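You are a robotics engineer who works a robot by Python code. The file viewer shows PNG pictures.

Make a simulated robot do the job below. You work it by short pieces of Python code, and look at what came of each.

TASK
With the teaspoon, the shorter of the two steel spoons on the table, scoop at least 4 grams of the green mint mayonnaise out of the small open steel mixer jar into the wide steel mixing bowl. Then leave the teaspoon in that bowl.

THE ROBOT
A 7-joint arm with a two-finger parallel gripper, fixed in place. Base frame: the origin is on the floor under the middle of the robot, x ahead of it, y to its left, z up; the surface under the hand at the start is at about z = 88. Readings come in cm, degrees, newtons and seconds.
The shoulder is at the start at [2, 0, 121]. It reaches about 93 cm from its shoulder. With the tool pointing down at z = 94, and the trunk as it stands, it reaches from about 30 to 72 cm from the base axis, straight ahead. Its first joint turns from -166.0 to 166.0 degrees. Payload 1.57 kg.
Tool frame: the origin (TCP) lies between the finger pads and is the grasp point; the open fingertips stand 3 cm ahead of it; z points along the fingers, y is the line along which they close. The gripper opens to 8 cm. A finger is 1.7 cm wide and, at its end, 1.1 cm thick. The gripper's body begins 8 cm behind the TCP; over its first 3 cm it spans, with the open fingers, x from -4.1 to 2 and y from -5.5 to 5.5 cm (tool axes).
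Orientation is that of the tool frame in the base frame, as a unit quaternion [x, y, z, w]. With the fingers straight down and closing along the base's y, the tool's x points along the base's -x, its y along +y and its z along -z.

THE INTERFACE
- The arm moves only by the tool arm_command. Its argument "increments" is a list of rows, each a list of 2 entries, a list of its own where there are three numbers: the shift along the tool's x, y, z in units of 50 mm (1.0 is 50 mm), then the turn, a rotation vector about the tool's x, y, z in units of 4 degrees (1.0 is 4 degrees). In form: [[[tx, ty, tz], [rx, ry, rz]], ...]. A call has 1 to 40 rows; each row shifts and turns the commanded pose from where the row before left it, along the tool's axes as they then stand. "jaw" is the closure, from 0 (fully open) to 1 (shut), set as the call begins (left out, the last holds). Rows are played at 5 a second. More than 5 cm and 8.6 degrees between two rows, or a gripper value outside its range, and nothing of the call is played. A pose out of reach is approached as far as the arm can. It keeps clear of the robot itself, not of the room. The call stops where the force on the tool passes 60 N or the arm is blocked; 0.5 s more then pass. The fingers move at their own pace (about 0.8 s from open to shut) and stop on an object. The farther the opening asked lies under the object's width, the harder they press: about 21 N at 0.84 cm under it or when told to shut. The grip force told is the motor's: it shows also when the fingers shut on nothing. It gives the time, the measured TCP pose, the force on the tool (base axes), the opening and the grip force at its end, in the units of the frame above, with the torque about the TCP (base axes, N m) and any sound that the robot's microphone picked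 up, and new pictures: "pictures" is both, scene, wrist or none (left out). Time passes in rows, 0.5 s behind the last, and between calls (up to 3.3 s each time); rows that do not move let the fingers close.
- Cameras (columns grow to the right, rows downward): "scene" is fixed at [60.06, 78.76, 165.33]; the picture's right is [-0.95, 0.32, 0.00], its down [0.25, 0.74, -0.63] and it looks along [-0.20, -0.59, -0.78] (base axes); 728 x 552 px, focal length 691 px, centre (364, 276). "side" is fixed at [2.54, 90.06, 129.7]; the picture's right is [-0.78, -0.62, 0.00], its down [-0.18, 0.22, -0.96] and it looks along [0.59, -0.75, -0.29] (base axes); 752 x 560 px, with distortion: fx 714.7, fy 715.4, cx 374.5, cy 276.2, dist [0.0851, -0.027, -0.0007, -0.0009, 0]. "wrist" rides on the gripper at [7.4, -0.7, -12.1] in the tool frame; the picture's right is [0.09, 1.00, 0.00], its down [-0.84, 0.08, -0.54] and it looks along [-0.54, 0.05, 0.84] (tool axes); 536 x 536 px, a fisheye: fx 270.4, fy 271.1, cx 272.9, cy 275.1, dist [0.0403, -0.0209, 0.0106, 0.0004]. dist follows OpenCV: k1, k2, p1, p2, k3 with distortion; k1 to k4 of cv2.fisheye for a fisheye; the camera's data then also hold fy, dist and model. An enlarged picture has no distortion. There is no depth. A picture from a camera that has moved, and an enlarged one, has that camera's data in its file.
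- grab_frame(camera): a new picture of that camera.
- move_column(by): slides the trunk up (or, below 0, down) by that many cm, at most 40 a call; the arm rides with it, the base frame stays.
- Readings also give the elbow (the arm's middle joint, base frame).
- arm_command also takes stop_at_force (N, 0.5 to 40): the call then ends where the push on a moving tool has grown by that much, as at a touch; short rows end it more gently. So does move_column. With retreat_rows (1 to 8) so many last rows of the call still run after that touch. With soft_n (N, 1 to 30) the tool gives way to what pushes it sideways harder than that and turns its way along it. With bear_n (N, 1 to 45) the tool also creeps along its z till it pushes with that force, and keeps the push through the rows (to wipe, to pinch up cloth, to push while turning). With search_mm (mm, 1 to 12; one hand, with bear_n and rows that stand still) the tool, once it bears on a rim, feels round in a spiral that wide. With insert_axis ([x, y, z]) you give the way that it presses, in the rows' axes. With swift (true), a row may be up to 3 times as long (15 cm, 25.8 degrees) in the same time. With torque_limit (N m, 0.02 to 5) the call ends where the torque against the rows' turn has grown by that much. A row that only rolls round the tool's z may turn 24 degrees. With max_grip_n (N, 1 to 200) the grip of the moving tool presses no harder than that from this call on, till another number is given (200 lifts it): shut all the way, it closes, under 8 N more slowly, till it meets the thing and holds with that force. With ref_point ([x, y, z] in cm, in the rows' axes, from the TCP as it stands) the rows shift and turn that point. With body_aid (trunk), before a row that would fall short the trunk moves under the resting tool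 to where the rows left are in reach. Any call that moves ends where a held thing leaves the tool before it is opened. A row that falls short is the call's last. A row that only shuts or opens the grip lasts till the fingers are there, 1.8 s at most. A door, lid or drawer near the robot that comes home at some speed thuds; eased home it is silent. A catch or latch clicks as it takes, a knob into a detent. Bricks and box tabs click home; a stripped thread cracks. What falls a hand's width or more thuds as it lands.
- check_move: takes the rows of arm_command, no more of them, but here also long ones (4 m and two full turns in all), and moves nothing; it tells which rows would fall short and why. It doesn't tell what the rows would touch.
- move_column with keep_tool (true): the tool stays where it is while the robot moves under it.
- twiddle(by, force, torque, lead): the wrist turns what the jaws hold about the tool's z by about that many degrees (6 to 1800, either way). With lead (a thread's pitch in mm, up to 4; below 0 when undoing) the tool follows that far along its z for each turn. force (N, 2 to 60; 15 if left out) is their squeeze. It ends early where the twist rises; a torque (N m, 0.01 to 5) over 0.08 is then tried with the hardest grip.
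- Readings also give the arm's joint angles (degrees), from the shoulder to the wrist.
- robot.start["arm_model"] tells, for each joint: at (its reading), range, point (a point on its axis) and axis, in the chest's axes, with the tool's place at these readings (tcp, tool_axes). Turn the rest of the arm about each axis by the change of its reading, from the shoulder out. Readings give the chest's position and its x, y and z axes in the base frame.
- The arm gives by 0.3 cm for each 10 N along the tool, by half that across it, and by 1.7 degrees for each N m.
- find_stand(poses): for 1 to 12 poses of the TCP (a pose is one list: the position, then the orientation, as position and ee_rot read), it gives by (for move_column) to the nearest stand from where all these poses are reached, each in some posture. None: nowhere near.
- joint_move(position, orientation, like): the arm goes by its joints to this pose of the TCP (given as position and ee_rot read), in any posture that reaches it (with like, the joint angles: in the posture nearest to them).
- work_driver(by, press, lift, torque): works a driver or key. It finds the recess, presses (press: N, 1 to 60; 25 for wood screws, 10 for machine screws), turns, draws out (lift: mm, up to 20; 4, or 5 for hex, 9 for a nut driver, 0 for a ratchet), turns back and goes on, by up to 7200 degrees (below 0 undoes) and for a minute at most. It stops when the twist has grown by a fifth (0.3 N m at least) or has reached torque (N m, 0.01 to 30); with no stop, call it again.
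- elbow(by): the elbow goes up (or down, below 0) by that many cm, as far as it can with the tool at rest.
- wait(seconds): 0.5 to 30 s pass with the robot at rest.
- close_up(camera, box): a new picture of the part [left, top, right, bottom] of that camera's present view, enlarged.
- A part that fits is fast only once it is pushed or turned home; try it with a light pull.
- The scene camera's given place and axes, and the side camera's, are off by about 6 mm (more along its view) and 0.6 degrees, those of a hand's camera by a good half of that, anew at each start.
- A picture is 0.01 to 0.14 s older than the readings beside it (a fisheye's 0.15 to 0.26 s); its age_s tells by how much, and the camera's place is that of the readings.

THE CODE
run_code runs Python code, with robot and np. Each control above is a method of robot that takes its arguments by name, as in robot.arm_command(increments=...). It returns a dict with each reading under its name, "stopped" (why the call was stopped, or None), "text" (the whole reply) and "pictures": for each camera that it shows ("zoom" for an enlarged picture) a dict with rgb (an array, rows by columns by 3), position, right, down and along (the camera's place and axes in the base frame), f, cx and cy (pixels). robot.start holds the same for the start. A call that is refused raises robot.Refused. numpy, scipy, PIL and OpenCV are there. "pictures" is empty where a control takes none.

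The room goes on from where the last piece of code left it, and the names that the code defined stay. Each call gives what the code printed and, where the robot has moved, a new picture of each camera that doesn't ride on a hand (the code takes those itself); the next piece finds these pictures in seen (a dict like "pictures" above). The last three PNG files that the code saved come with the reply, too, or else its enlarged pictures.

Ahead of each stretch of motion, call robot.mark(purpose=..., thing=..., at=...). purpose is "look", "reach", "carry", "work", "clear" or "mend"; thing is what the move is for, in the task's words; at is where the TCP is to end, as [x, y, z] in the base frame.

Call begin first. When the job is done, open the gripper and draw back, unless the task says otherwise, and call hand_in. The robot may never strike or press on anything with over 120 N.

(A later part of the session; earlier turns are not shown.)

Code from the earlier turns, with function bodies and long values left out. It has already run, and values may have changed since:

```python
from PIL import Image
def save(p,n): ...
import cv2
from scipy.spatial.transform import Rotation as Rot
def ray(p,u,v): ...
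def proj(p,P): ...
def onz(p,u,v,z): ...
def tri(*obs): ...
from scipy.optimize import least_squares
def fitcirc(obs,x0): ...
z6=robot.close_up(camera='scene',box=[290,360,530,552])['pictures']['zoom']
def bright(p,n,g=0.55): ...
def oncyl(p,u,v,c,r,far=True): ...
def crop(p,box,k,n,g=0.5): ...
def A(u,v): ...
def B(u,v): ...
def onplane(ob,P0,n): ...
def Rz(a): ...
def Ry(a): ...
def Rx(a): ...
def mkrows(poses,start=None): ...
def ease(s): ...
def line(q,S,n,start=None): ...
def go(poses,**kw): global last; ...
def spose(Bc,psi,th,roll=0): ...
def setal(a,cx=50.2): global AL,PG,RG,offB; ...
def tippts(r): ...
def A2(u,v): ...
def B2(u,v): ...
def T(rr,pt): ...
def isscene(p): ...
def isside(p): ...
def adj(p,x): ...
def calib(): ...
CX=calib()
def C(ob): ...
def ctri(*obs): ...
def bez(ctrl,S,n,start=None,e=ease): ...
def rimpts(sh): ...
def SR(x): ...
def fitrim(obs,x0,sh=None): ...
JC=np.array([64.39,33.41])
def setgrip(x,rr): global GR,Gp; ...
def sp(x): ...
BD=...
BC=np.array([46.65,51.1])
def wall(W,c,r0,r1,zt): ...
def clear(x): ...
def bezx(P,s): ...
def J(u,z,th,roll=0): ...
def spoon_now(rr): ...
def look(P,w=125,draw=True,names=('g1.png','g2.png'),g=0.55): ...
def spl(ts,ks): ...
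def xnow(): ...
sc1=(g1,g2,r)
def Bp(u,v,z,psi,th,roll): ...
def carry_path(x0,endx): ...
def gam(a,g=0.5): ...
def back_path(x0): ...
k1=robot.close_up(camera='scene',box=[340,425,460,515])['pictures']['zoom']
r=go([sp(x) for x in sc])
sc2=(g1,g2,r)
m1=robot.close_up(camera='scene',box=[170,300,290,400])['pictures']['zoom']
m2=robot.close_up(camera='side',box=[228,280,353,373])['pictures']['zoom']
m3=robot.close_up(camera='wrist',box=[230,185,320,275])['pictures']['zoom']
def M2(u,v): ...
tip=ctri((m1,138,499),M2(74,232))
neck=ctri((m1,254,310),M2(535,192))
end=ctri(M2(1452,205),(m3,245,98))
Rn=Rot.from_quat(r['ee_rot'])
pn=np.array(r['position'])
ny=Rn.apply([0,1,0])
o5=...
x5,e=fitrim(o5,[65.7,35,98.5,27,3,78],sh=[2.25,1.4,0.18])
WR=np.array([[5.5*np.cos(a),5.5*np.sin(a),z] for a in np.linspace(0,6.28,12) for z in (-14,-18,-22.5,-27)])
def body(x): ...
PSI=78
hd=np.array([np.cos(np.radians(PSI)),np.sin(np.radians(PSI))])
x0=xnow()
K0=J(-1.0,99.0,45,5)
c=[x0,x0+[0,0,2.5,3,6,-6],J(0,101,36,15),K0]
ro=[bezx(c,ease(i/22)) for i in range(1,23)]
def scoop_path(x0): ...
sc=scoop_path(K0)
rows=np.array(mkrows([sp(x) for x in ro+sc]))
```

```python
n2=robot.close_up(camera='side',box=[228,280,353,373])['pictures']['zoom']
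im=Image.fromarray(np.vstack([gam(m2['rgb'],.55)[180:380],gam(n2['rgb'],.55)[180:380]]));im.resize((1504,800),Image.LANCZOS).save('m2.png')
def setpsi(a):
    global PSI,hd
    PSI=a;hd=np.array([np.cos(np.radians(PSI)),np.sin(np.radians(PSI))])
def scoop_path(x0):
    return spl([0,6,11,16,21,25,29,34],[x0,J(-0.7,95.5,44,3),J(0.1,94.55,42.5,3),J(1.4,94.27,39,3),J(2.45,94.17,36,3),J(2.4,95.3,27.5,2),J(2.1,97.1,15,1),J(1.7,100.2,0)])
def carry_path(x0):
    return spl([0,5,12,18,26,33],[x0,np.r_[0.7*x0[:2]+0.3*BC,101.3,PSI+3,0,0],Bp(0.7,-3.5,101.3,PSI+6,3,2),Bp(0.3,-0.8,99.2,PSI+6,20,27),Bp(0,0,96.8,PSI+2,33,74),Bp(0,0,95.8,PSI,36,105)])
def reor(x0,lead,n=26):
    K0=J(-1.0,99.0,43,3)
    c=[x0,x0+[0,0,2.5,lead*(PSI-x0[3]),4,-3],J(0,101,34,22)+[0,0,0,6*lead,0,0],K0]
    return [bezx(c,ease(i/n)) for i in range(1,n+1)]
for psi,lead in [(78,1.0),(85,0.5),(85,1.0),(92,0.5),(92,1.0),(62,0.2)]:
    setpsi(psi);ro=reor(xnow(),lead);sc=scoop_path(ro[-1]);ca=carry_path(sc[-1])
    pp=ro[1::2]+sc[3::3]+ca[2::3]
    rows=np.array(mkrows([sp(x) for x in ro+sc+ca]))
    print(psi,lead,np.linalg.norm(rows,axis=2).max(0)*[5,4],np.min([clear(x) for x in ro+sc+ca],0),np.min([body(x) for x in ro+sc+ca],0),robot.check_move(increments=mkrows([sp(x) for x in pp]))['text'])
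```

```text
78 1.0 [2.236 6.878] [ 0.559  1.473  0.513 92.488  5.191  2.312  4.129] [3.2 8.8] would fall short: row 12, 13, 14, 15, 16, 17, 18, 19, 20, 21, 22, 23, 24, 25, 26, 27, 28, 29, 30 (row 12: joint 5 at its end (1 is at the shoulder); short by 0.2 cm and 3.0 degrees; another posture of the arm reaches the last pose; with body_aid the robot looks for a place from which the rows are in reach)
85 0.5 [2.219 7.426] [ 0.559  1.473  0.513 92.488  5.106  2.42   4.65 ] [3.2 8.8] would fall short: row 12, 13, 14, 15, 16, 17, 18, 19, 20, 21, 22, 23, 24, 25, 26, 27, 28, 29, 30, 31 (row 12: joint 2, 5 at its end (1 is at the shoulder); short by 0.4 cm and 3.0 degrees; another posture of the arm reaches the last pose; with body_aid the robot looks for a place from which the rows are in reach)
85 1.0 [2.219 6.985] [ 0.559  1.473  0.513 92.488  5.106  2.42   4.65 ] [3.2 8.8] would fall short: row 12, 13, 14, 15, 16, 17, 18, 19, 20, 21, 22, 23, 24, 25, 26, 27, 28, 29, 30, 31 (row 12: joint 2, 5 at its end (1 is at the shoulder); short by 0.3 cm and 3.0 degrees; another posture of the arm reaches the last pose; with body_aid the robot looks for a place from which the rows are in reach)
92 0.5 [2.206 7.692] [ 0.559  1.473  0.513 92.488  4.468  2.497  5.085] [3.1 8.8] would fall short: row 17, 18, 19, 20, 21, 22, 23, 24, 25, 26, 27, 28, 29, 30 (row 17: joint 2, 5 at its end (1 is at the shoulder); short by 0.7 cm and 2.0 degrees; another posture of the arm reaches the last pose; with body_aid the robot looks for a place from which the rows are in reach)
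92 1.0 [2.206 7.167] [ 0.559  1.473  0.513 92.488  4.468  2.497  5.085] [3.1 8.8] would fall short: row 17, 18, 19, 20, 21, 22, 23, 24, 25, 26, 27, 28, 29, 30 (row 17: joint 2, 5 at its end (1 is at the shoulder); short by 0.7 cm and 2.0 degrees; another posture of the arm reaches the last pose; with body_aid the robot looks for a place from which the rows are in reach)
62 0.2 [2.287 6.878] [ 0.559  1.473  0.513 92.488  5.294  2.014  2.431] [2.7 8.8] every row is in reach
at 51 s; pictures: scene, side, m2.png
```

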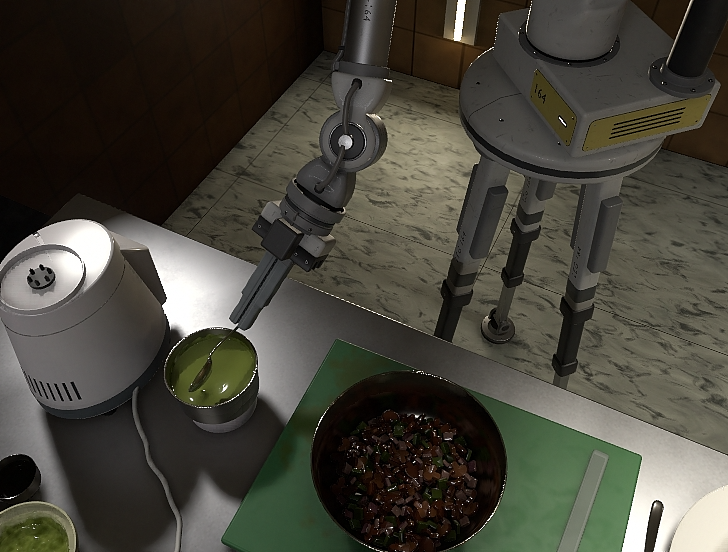

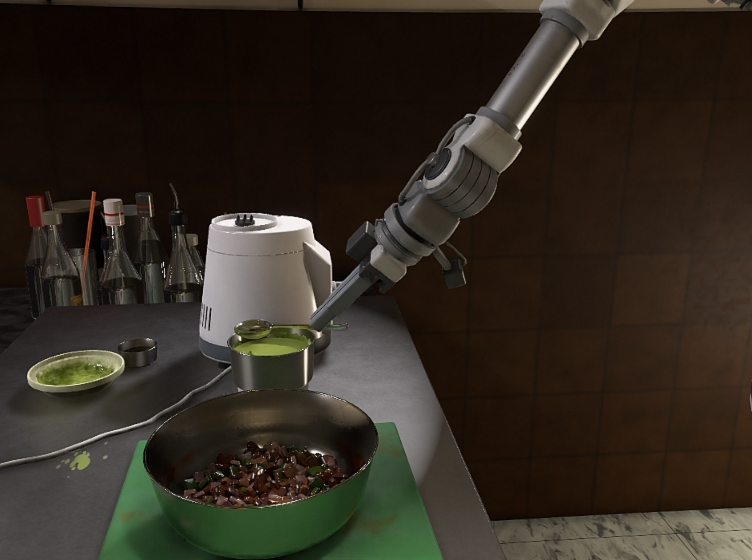

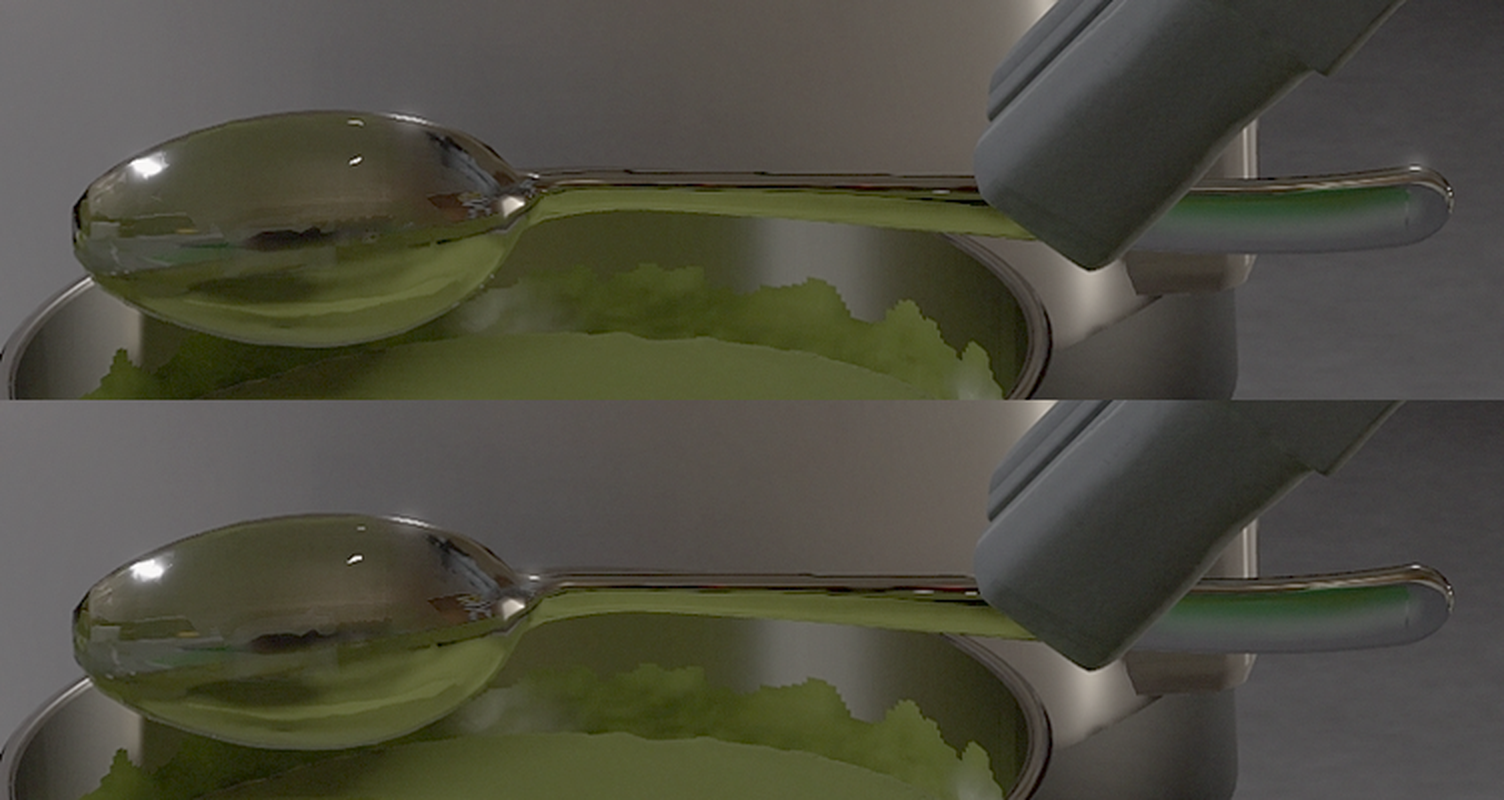

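```python
setpsi(57)
def carry_path(x0):
    return spl([0,5,12,18,26,33],[x0,np.r_[0.7*x0[:2]+0.3*BC,101.3,62,0,0],Bp(0.7,-3.5,101.3,70,3,2),Bp(0.3,-0.8,99.2,70,20,27),Bp(0,0,96.8,66,34,74),Bp(0,0,95.8,62,38,105)])
ro=reor(xnow(),0.2,24);sc=scoop_path(ro[-1]);ca=carry_path(sc[-1])
ck=robot.check_move(increments=mkrows([sp(x) for x in ro[1::2]+sc[3::3]+ca[2::3]]))['text']
rows=np.array(mkrows([sp(x) for x in ro+sc+ca]))
print(np.linalg.norm(rows,axis=2).max(0)*[5,4],np.min([clear(x) for x in ro],0),np.min([clear(x) for x in sc+ca],0),np.min([body(x) for x in ro+sc+ca],0),ck)
if ck.startswith('every'):
    robot.mark(purpose='mend',thing='teaspoon',at=sp(ro[-1])[0].tolist())
    r=go([sp(x) for x in ro])
    g1,g2=look(ro[-1][:3]+[-1,-1,1.5],w=140)
    g3=robot.close_up(camera='wrist',box=[230,185,320,275])['pictures']['zoom'];bright(g3,'g3.png',0.6)
```

```text
[2.143 7.123] [ 1.349  1.48   1.411 96.941  5.981 13.032 10.545] [ 0.559  1.55   0.513 92.488  5.266  2.047  2.491] [2.7 8.8] every row is in reach
t: 59.5
position: [57.6, 28.05, 104.97]
ee_rot: [0.689, -0.445, 0.484, -0.304]
force: [0.6, -0.4, -0.5]
wrist_torque: [-0.01, -0.01, -0.03]
gripper_width: 0.15
grip_force: 21.1
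joint angles: [-37.4, 46.9, 2.5, 111.2, -131.8, 55.2, 46.2]
elbow: [24.88, 17.6, 142.81]
joints allow a turn about the tool's z of: [180.0, -290.0]
trunk travel left (down, up): [-39.0, 9.0]
chest position: [0.06, 0.05, 120.95]
chest axes: [[1.0, 0.0, 0.0], [0.0, 1.0, 0.0], [0.0, 0.0, 1.0]]
err [ 0.137  0.069 -0.046] [ 0.32  -0.127 -0.007]
at 60 s; pictures: scene, side, g1.png, g2.png, g3.png
```

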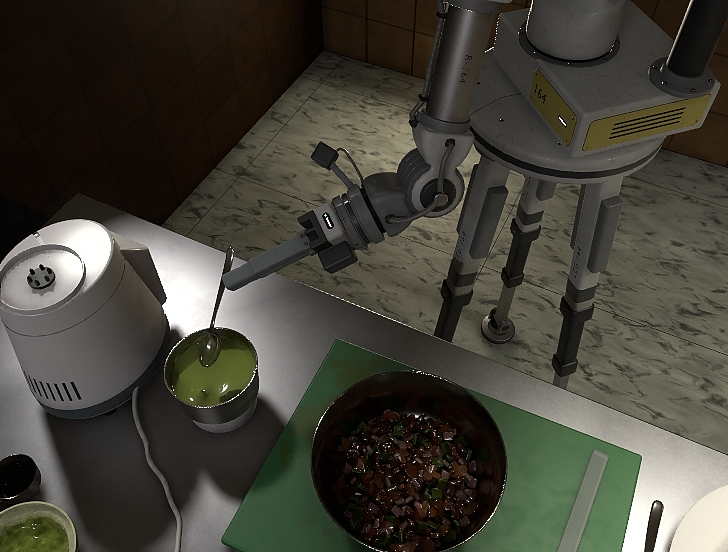

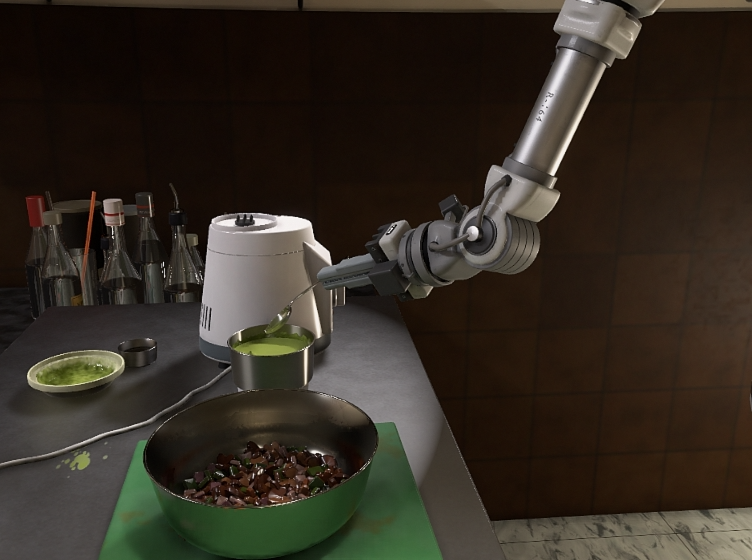

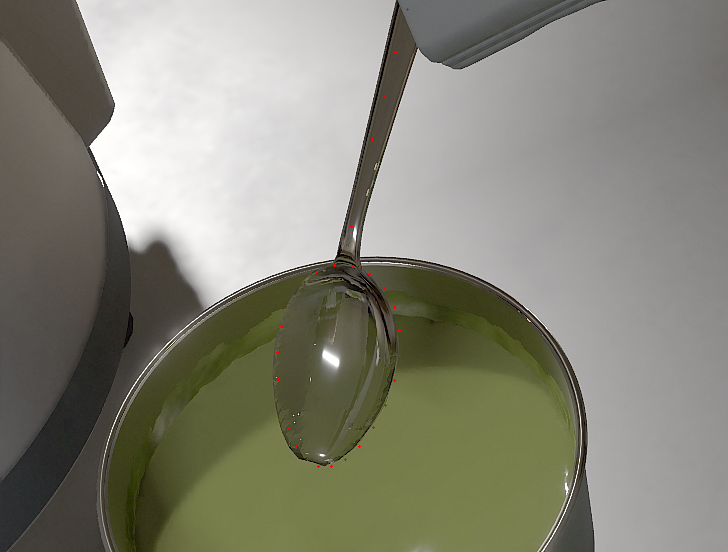

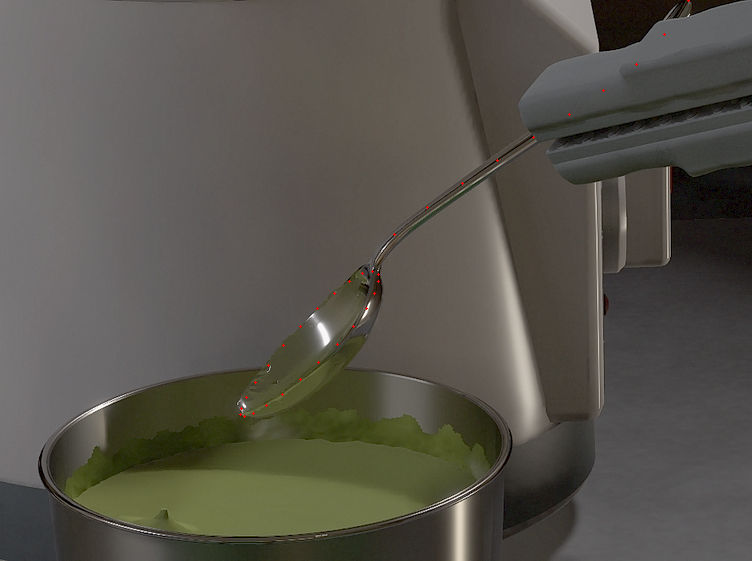

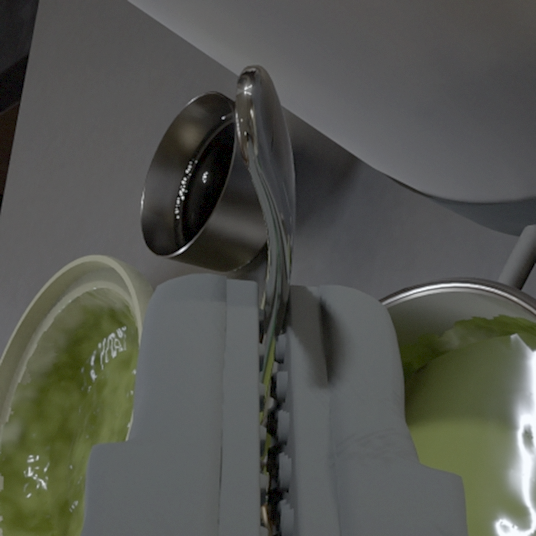

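```python
dip=spl([0,6,11,16,21],[xnow(),J(-0.6,95.45,43,3),J(0.2,94.5,41.5,3),J(1.4,94.25,38.5,3),J(2.35,94.17,36,3)])
print(np.min([clear(x) for x in dip],0))
robot.mark(purpose='work',thing='green mint mayonnaise in the mixer jar',at=sp(dip[-1])[0].tolist())
r=go([sp(x) for x in dip],stop_at_force=3.0)
g1,g2=look(np.r_[JC-1,96.5],w=135)
g3=robot.close_up(camera='wrist',box=[230,185,320,275])['pictures']['zoom'];bright(g3,'g3.png',0.6)
```

```text
[ 0.799  1.625  0.575 92.501  5.262 11.168  7.944]
t: 64.9
position: [58.93, 30.2, 99.32]
ee_rot: [0.656, -0.459, 0.484, -0.353]
force: [0.0, 0.2, -0.5]
wrist_torque: [-0.01, 0.02, 0.0]
gripper_width: 0.15
grip_force: 21.1
joint angles: [-37.2, 58.5, 3.7, 103.5, -136.5, 61.9, 55.8]
elbow: [27.96, 19.84, 136.87]
joints allow a turn about the tool's z of: [160.0, -320.0]
trunk travel left (down, up): [-39.0, 9.0]
chest position: [0.07, 0.05, 120.95]
chest axes: [[1.0, 0.0, -0.0001], [0.0, 1.0, 0.0], [0.0001, 0.0, 1.0]]
err [ 0.006 -0.032  0.071] [ 0.253 -0.155 -0.073]
at 65 s; pictures: scene, side, g1.png, g2.png, g3.png
```

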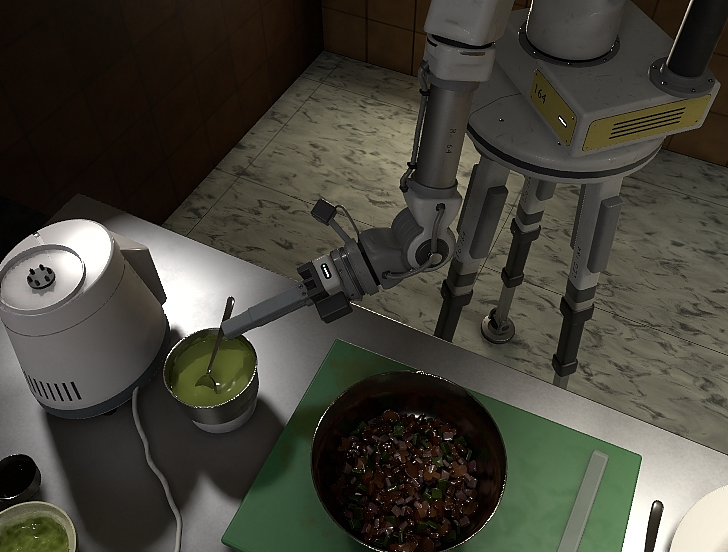

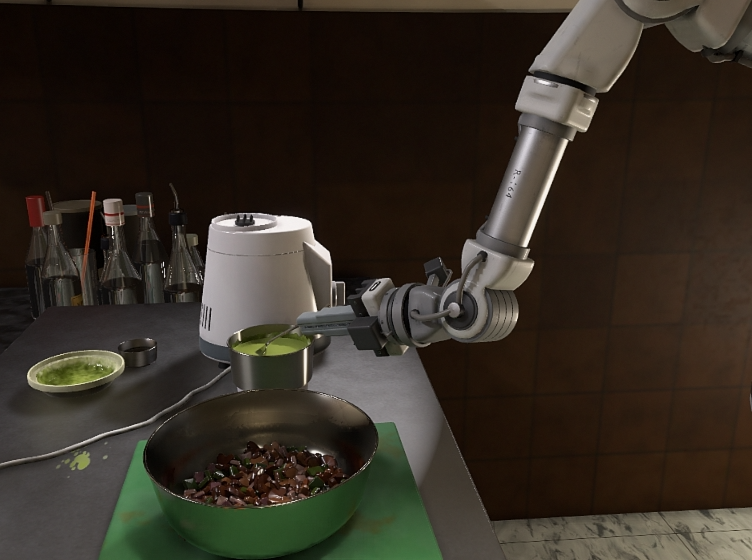

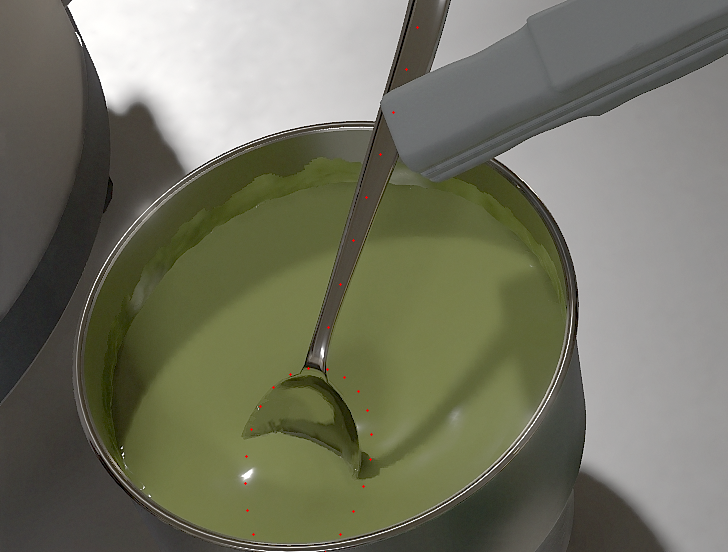

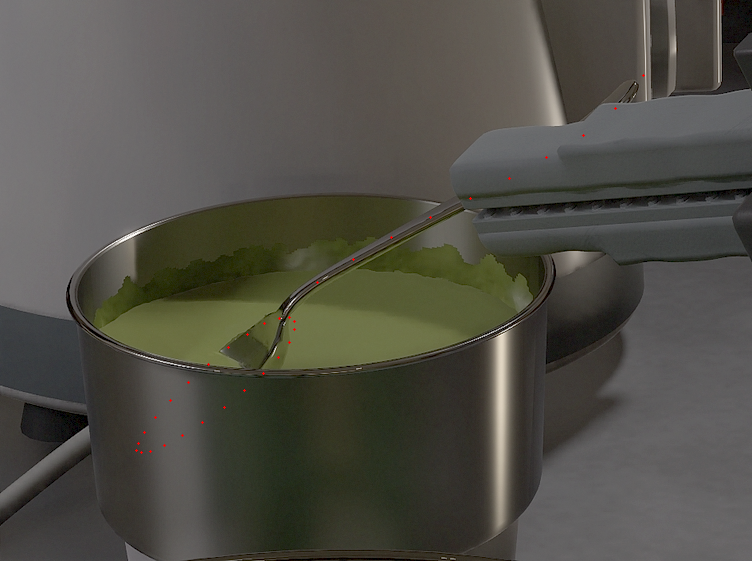

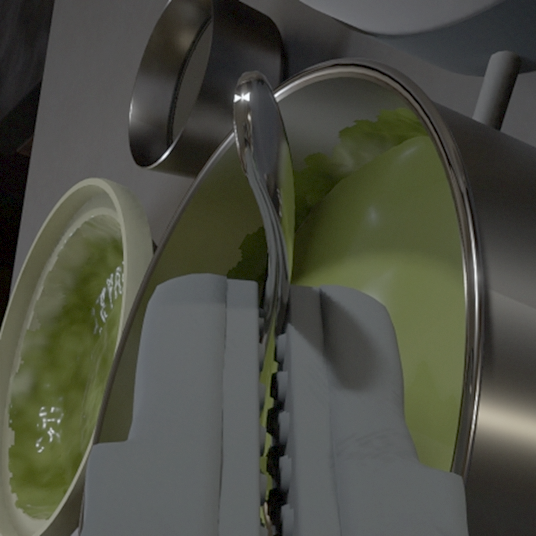

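```python
up=spl([0,4,8,13],[xnow(),J(2.25,95.35,28,2),J(2.0,97.25,15,1),J(1.6,100.3,0)])
print(np.min([clear(x) for x in up],0),np.min([body(x) for x in up],0))
ck=robot.check_move(increments=mkrows([sp(x) for x in up]))['text'];print(ck)
if ck.startswith('every'):
    robot.mark(purpose='work',thing='green mint mayonnaise in the mixer jar',at=sp(up[-1])[0].tolist())
    r=go([sp(x) for x in up])
    g1,g2=look(np.r_[JC,98.5],w=122,draw=False)
    g3=robot.close_up(camera='wrist',box=[230,185,320,275])['pictures']['zoom'];bright(g3,'g3.png',0.6)
    sc3=(g1,g2,r)
```

```text
[ 0.719  1.617  0.576 92.634  5.376 11.222  7.998] [2.8 8.9]
every row is in reach
t: 71.8
position: [57.79, 28.48, 99.53]
ee_rot: [-0.451, 0.482, -0.468, 0.588]
force: [0.3, -0.5, -0.6]
wrist_torque: [-0.03, 0.02, -0.05]
gripper_width: 0.15
grip_force: 21.3
joint angles: [-36.4, 70.4, 2.4, 102.2, -148.1, 92.4, 92.6]
elbow: [29.95, 20.91, 129.93]
joints allow a turn about the tool's z of: [90.0, -310.0]
trunk travel left (down, up): [-39.0, 9.0]
chest position: [-0.03, -0.09, 121.02]
chest axes: [[1.0, 0.0, 0.0], [0.0, 1.0, 0.0], [0.0, 0.0, 1.0]]
err [ 0.004  0.073 -0.052] [ 0.163 -0.101  0.199]
at 72 s; pictures: scene, side, g1.png, g2.png, g3.png
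```

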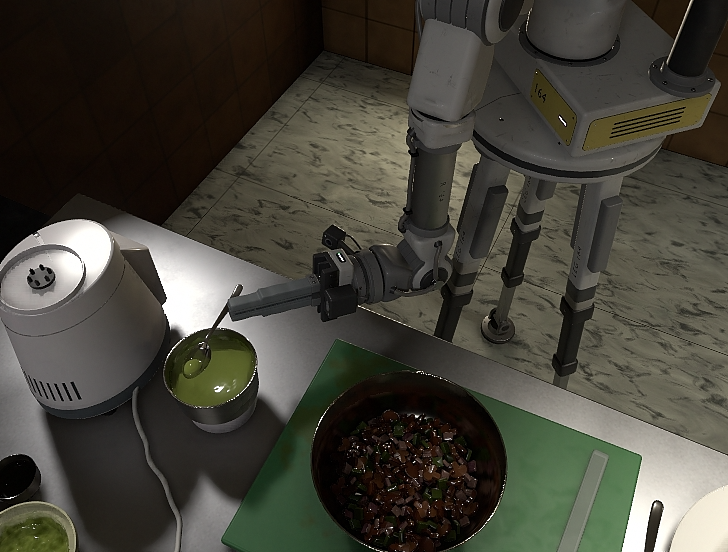

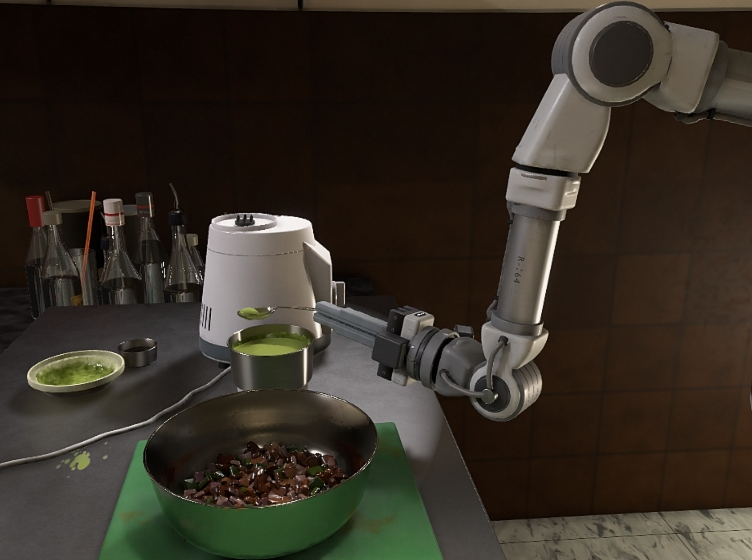

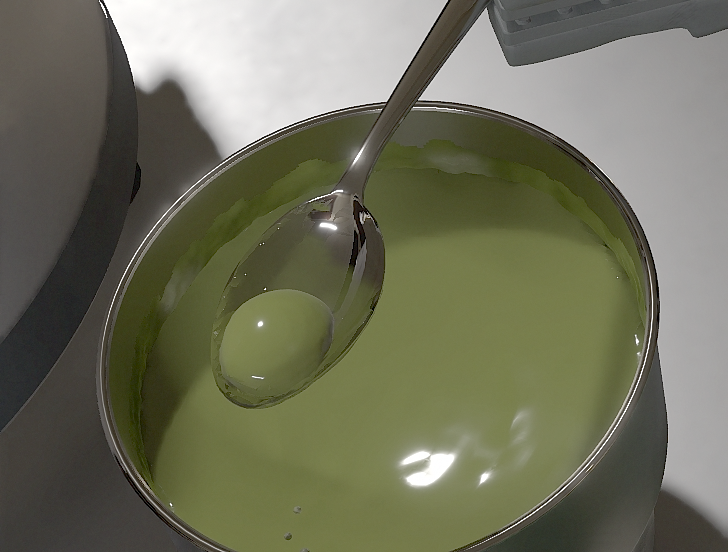

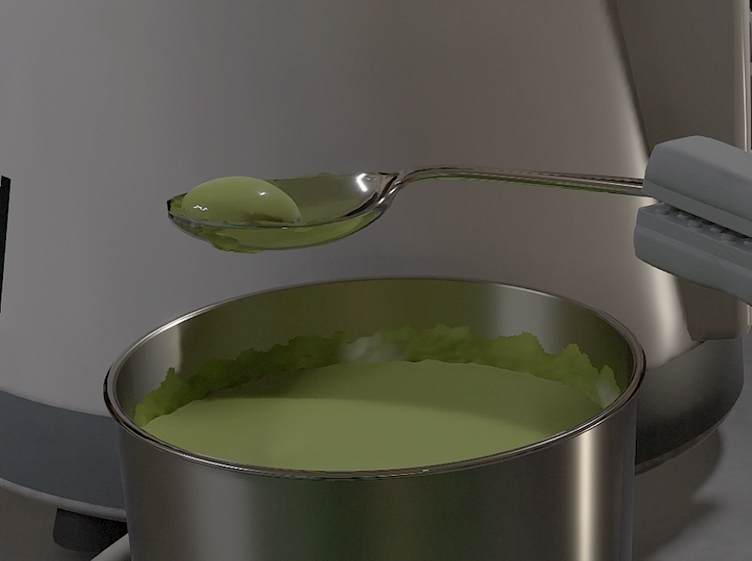

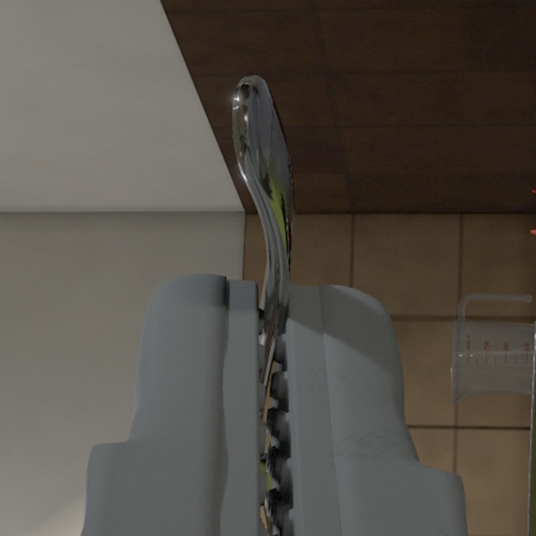

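```python
def fitblob(pa,pb,A_,B_,c0,psi):
    Q=Rz(psi).as_matrix()
    def res(x):
        out=[]
        for p,pts in ((pa,A_),(pb,B_)):
            for u,v in pts:
                o,d=ray(adj(p,CX),u,v);oo=Q.T@(o-x[:3])/x[3:6];dd=Q.T@d/x[3:6];dd/=np.linalg.norm(dd)
                out.append(np.linalg.norm(np.cross(oo,dd))-1)
        return out
    s=least_squares(res,np.r_[c0,1.2,1,0.7]);return s.x,np.abs(s.fun).max()
for nm,s_,A_,B_,tp,nk,psi in [
 ('1',sc1,[(208,352),(222,320),(250,298),(283,292),(313,303),(327,328),(215,375)],[(184,200),(195,183),(212,174),(235,170),(260,175),(282,189),(297,208)],((205,398),(155,198)),((368,215),(378,195)),38),
 ('2',sc3,[(219,352),(230,318),(255,297),(285,289),(317,298),(333,325),(226,378)],[(182,203),(194,187),(213,179),(237,176),(262,180),(285,193),(300,213)],((238,404),(168,206)),((347,194),(398,179)),57)]:
    tp=ctri((s_[0],)+tp[0],(s_[1],)+tp[1])[0];nk=ctri((s_[0],)+nk[0],(s_[1],)+nk[1])[0]
    cen=(tp+nk)/2-[0,0,.1]
    x,e=fitblob(s_[0],s_[1],A_,B_,cen,psi)
    loc=Rz(psi).inv().apply(x[:3]-cen)
    g=np.mgrid[-2.5:2.5:.04,-1.5:1.5:.04,-1.4:1.2:.04].reshape(3,-1).T
    inb=(((g-loc)/x[3:])**2).sum(1)<1
    col=((((g-loc)/x[3:])[:,:2]**2).sum(1)<1)&(g[:,2]<loc[2])
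    ins=g[:,2]>-0.98*np.clip(1-(g[:,0]/2.25)**2-(g[:,1]/1.35)**2,0,1)**0.7
    print(nm,'centre',loc,'semi',x[3:],'err',round(e,3),'whole',4/3*np.pi*np.prod(x[3:]),'in spoon',(inb&ins).sum()*.04**3,((inb|col)&ins).sum()*.04**3)
ca=carry_path(xnow())
print(np.min([clear(x) for x in ca],0),np.min([body(x) for x in ca],0))
ck=robot.check_move(increments=mkrows([sp(x) for x in ca]))['text'];print(ck)
if ck.startswith('every'):
    robot.mark(purpose='carry',thing='green mint mayonnaise into the mixing bowl',at=sp(ca[-1])[0].tolist())
    r=go([sp(x) for x in ca])
    g1,g2=look(np.r_[BC,94.5],w=160,draw=False)
    g3=robot.close_up(camera='wrist',box=[200,185,350,335])['pictures']['zoom'];bright(g3,'g3.png',0.6)
```

```text
1 centre [ 0.664  0.046 -0.377] semi [1.151 1.039 0.936] err 0.045 whole 4.687441788942321 in spoon 3.7008000000000005 3.7630720000000006
2 centre [ 0.91  -0.021 -0.308] semi [1.178 1.024 0.802] err 0.053 whole 4.053338577039035 in spoon 3.3399040000000007 3.4788480000000006
[ 3.154  3.083  2.12  93.995  6.756  2.048  2.513] [2.9 9.3]
every row is in reach
t: 82.5
position: [44.08, 46.2, 104.08]
ee_rot: [-0.381, 0.924, 0.028, -0.03]
force: [0.2, 0.4, -0.8]
wrist_torque: [-0.04, 0.0, 0.01]
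gripper_width: 0.15
grip_force: 20.8
joint angles: [-26.8, 60.9, 40.9, 62.4, -32.8, 69.3, 18.7]
elbow: [30.48, 16.49, 136.5]
joints allow a turn about the tool's z of: [190.0, -200.0]
trunk travel left (down, up): [-39.0, 9.0]
chest position: [-0.02, -0.09, 120.98]
chest axes: [[1.0, 0.0, -0.0001], [0.0, 1.0, 0.0001], [0.0001, -0.0001, 1.0]]
err [0.112 0.013 0.088] [ 0.193 -0.097  0.146]
at 83 s; pictures: scene, side, g1.png, g2.png, g3.png
```

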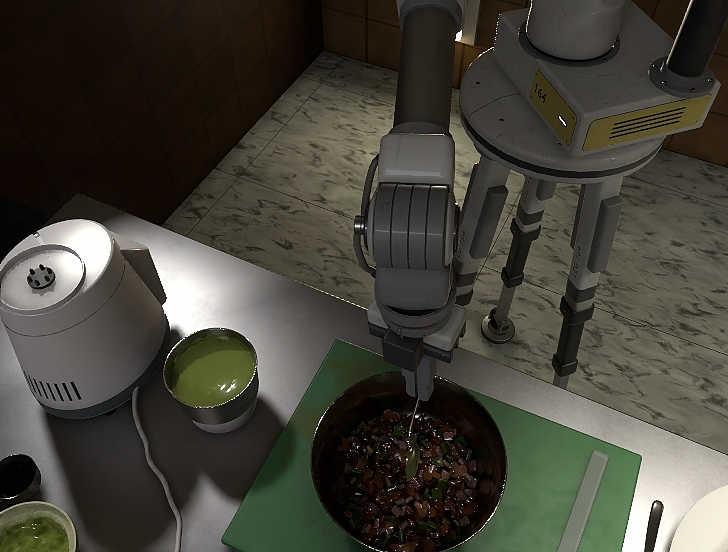

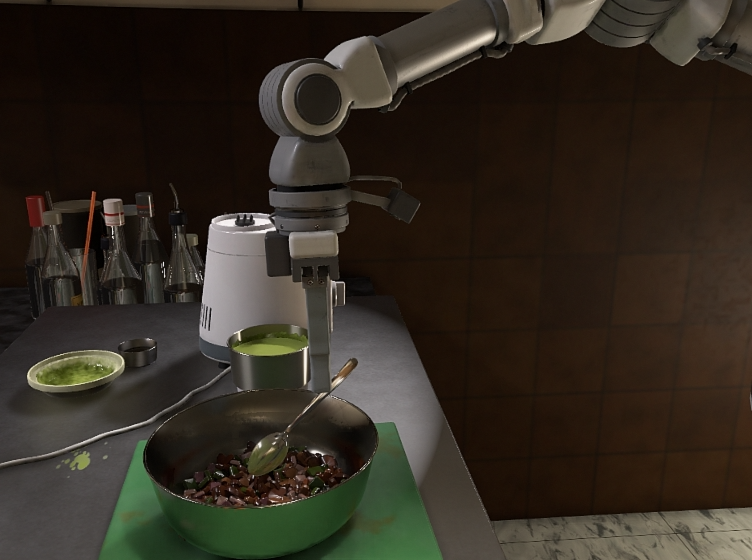

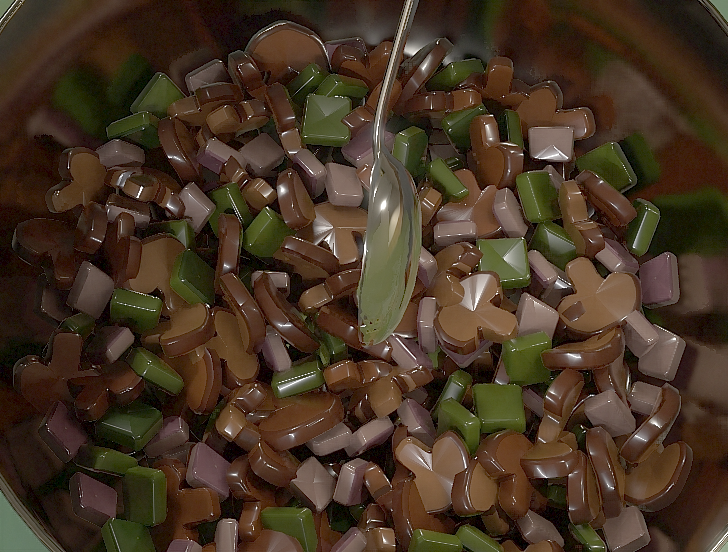

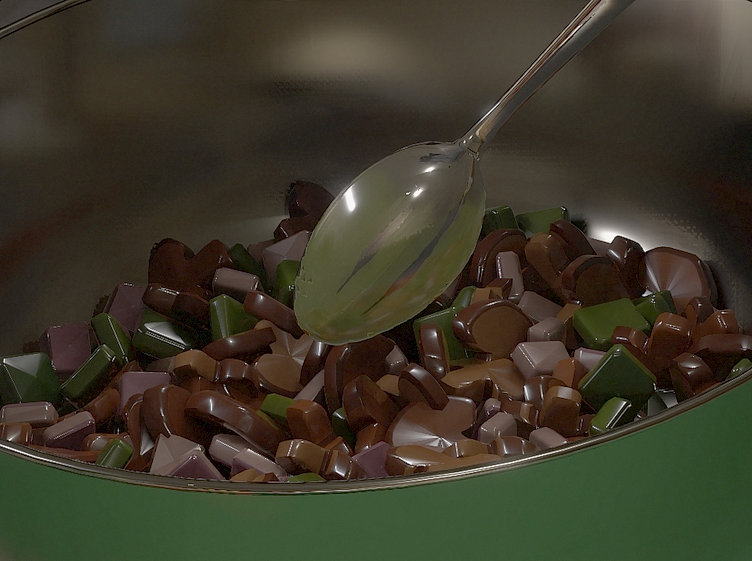

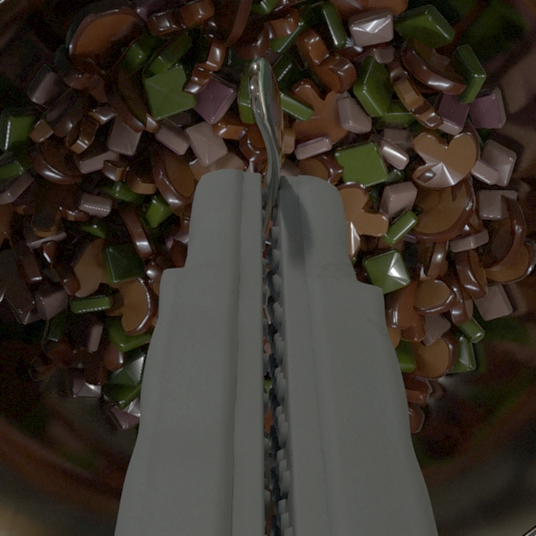

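```python
k5=robot.close_up(camera='scene',box=[340,425,460,515])['pictures']['zoom']
k6=robot.close_up(camera='scene',box=[290,360,530,552])['pictures']['zoom']
s=k5['f']/z6['f'];Mx=np.array([[s,0,k5['cx']-s*z6['cx']+(s-1)/2],[0,s,k5['cy']-s*z6['cy']+(s-1)/2]])
k0=cv2.warpAffine(z6['rgb'],Mx,(728,552),flags=cv2.INTER_CUBIC)
ims=[gam(a,.45)[190:450,230:560] for a in (k0,k1['rgb'],k5['rgb'])]
def gr(a):
    a=cv2.GaussianBlur(gam(a,.45).astype(float),(0,0),1.5);return a[...,1]-a[...,0]*0.85
d=np.clip((gr(k5['rgb'])-gr(k0))*12,0,255).astype(np.uint8);d1=np.clip((gr(k1['rgb'])-gr(k0))*12,0,255).astype(np.uint8)
ims.append(np.dstack([d1,d,d*0])[190:450,230:560])
im=Image.fromarray(np.vstack([np.hstack(ims[:2]),np.hstack(ims[2:])]));im.resize((im.width*2,im.height*2),Image.LANCZOS).save('k1.png')
k7=robot.close_up(camera='scene',box=[160,320,400,500])['pictures']['zoom'];bright(k7,'k3.png',0.6)
k8=robot.close_up(camera='side',box=[110,320,420,550])['pictures']['zoom'];bright(k8,'k4.png',0.6)
print(k5['f']/80)
```

```text
52.370000000000005
at 87 s; pictures: k1.png, k3.png, k4.png
```

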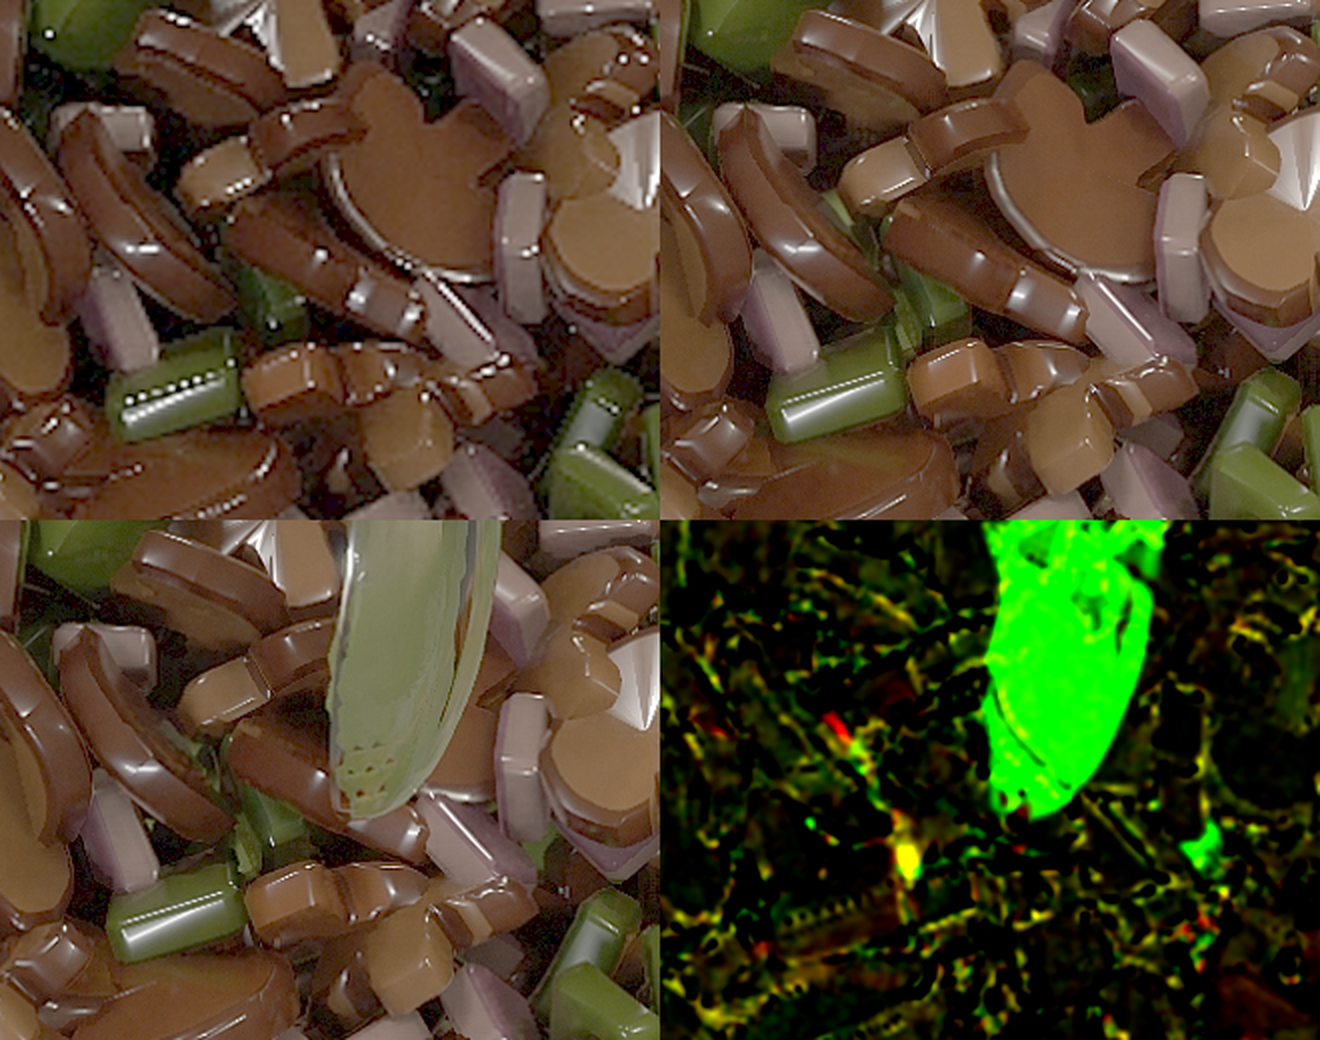

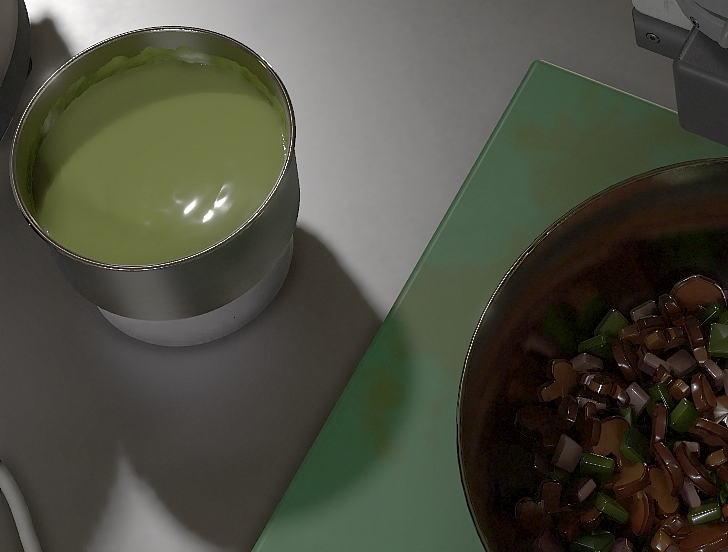

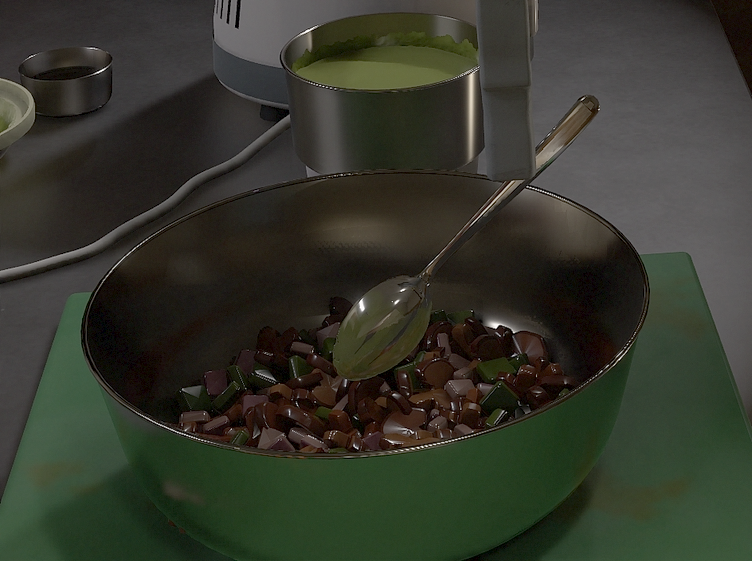

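```python
a=gam(sc1[1]['rgb'],.5)[155:275,140:410];b=gam(sc3[1]['rgb'],.5)[155:275,150:420]
im=Image.fromarray(np.vstack([a,b]));im.resize((im.width*4,im.height*4),Image.LANCZOS).save('k1.png')
m4=robot.close_up(camera='wrist',box=[230,185,320,275])['pictures']['zoom']
Image.fromarray(np.hstack([gam(m3['rgb'],.55)[:450,150:400],gam(m4['rgb'],.55)[:450,150:400]])).resize((1000,900),Image.LANCZOS).save('k3.png')
m5=robot.close_up(camera='side',box=[250,350,375,443])['pictures']['zoom'];bright(m5,'k4.png',0.5)
```

```text
at 87 s; pictures: k1.png, k3.png, k4.png
```

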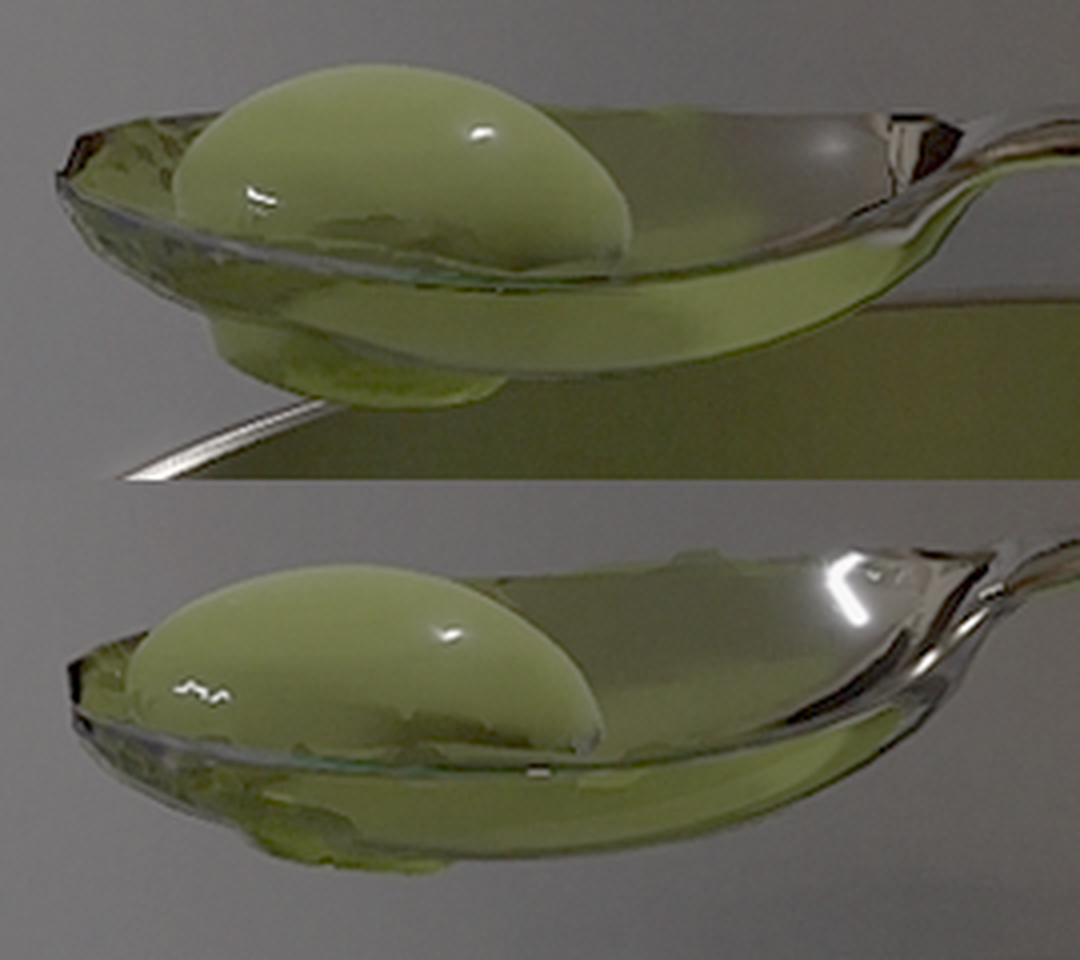

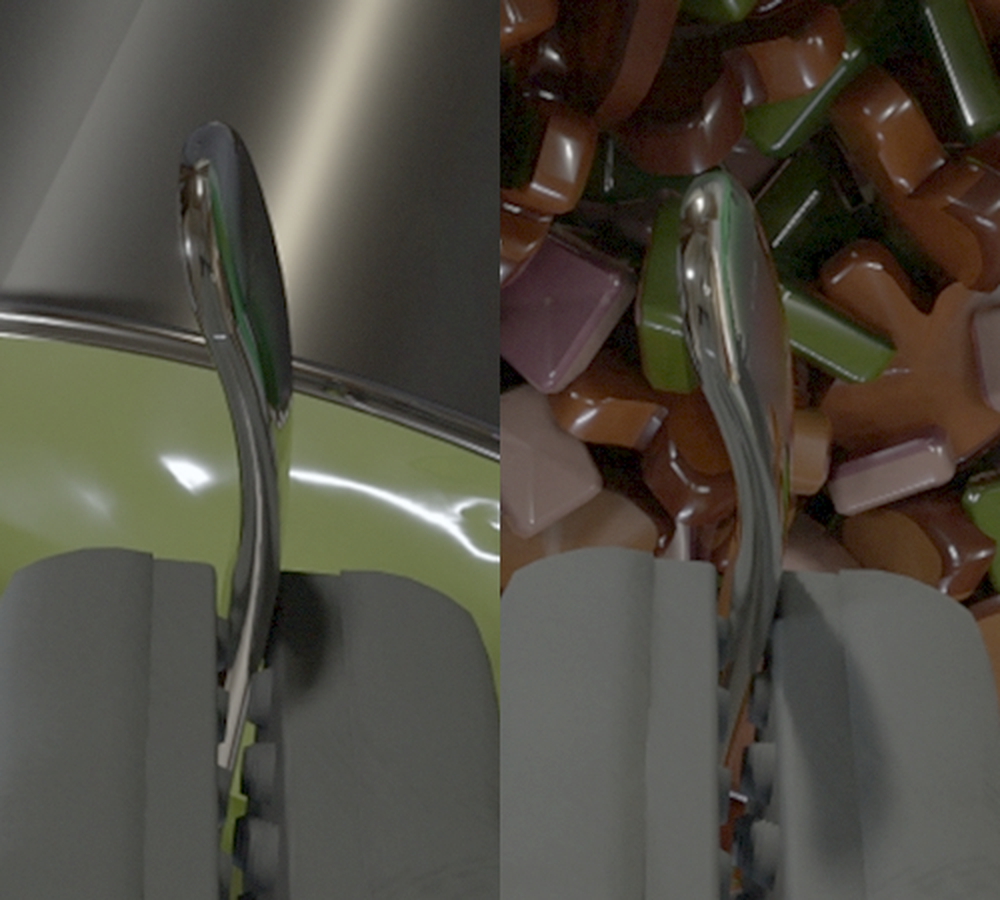

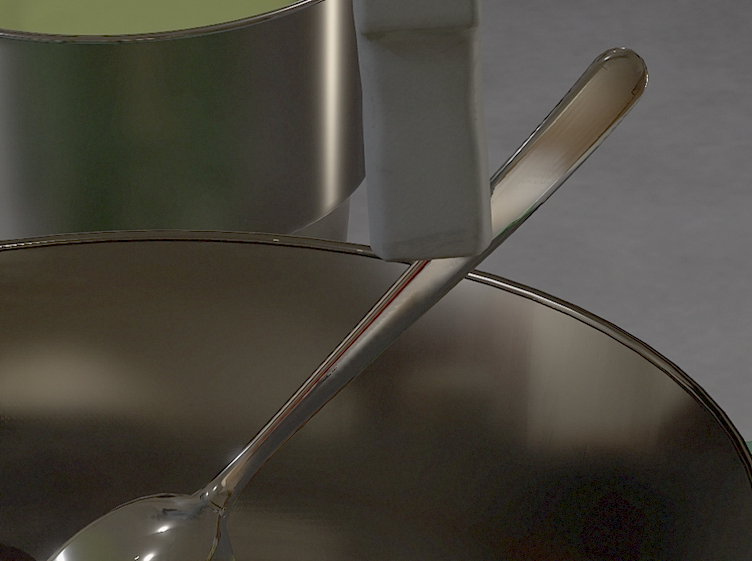

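```python
g1,g2=look(np.r_[BC-1,97],w=160,draw=True)
c,S=spoon_now(r)
P=ctri((m5,636,53),(m4,245,118));print(P,S.inv().apply(P[0]-c))
print(c,S.as_euler('ZYX',degrees=True))
```

```text
(array([ 41.994,  43.594, 103.521]), [0.1, 0.1]) [-11.641   0.285  -0.789]
[46.763 51.147 96.01 ] [ 62.15   37.785 105.006]
at 87 s; pictures: g1.png, g2.png
```

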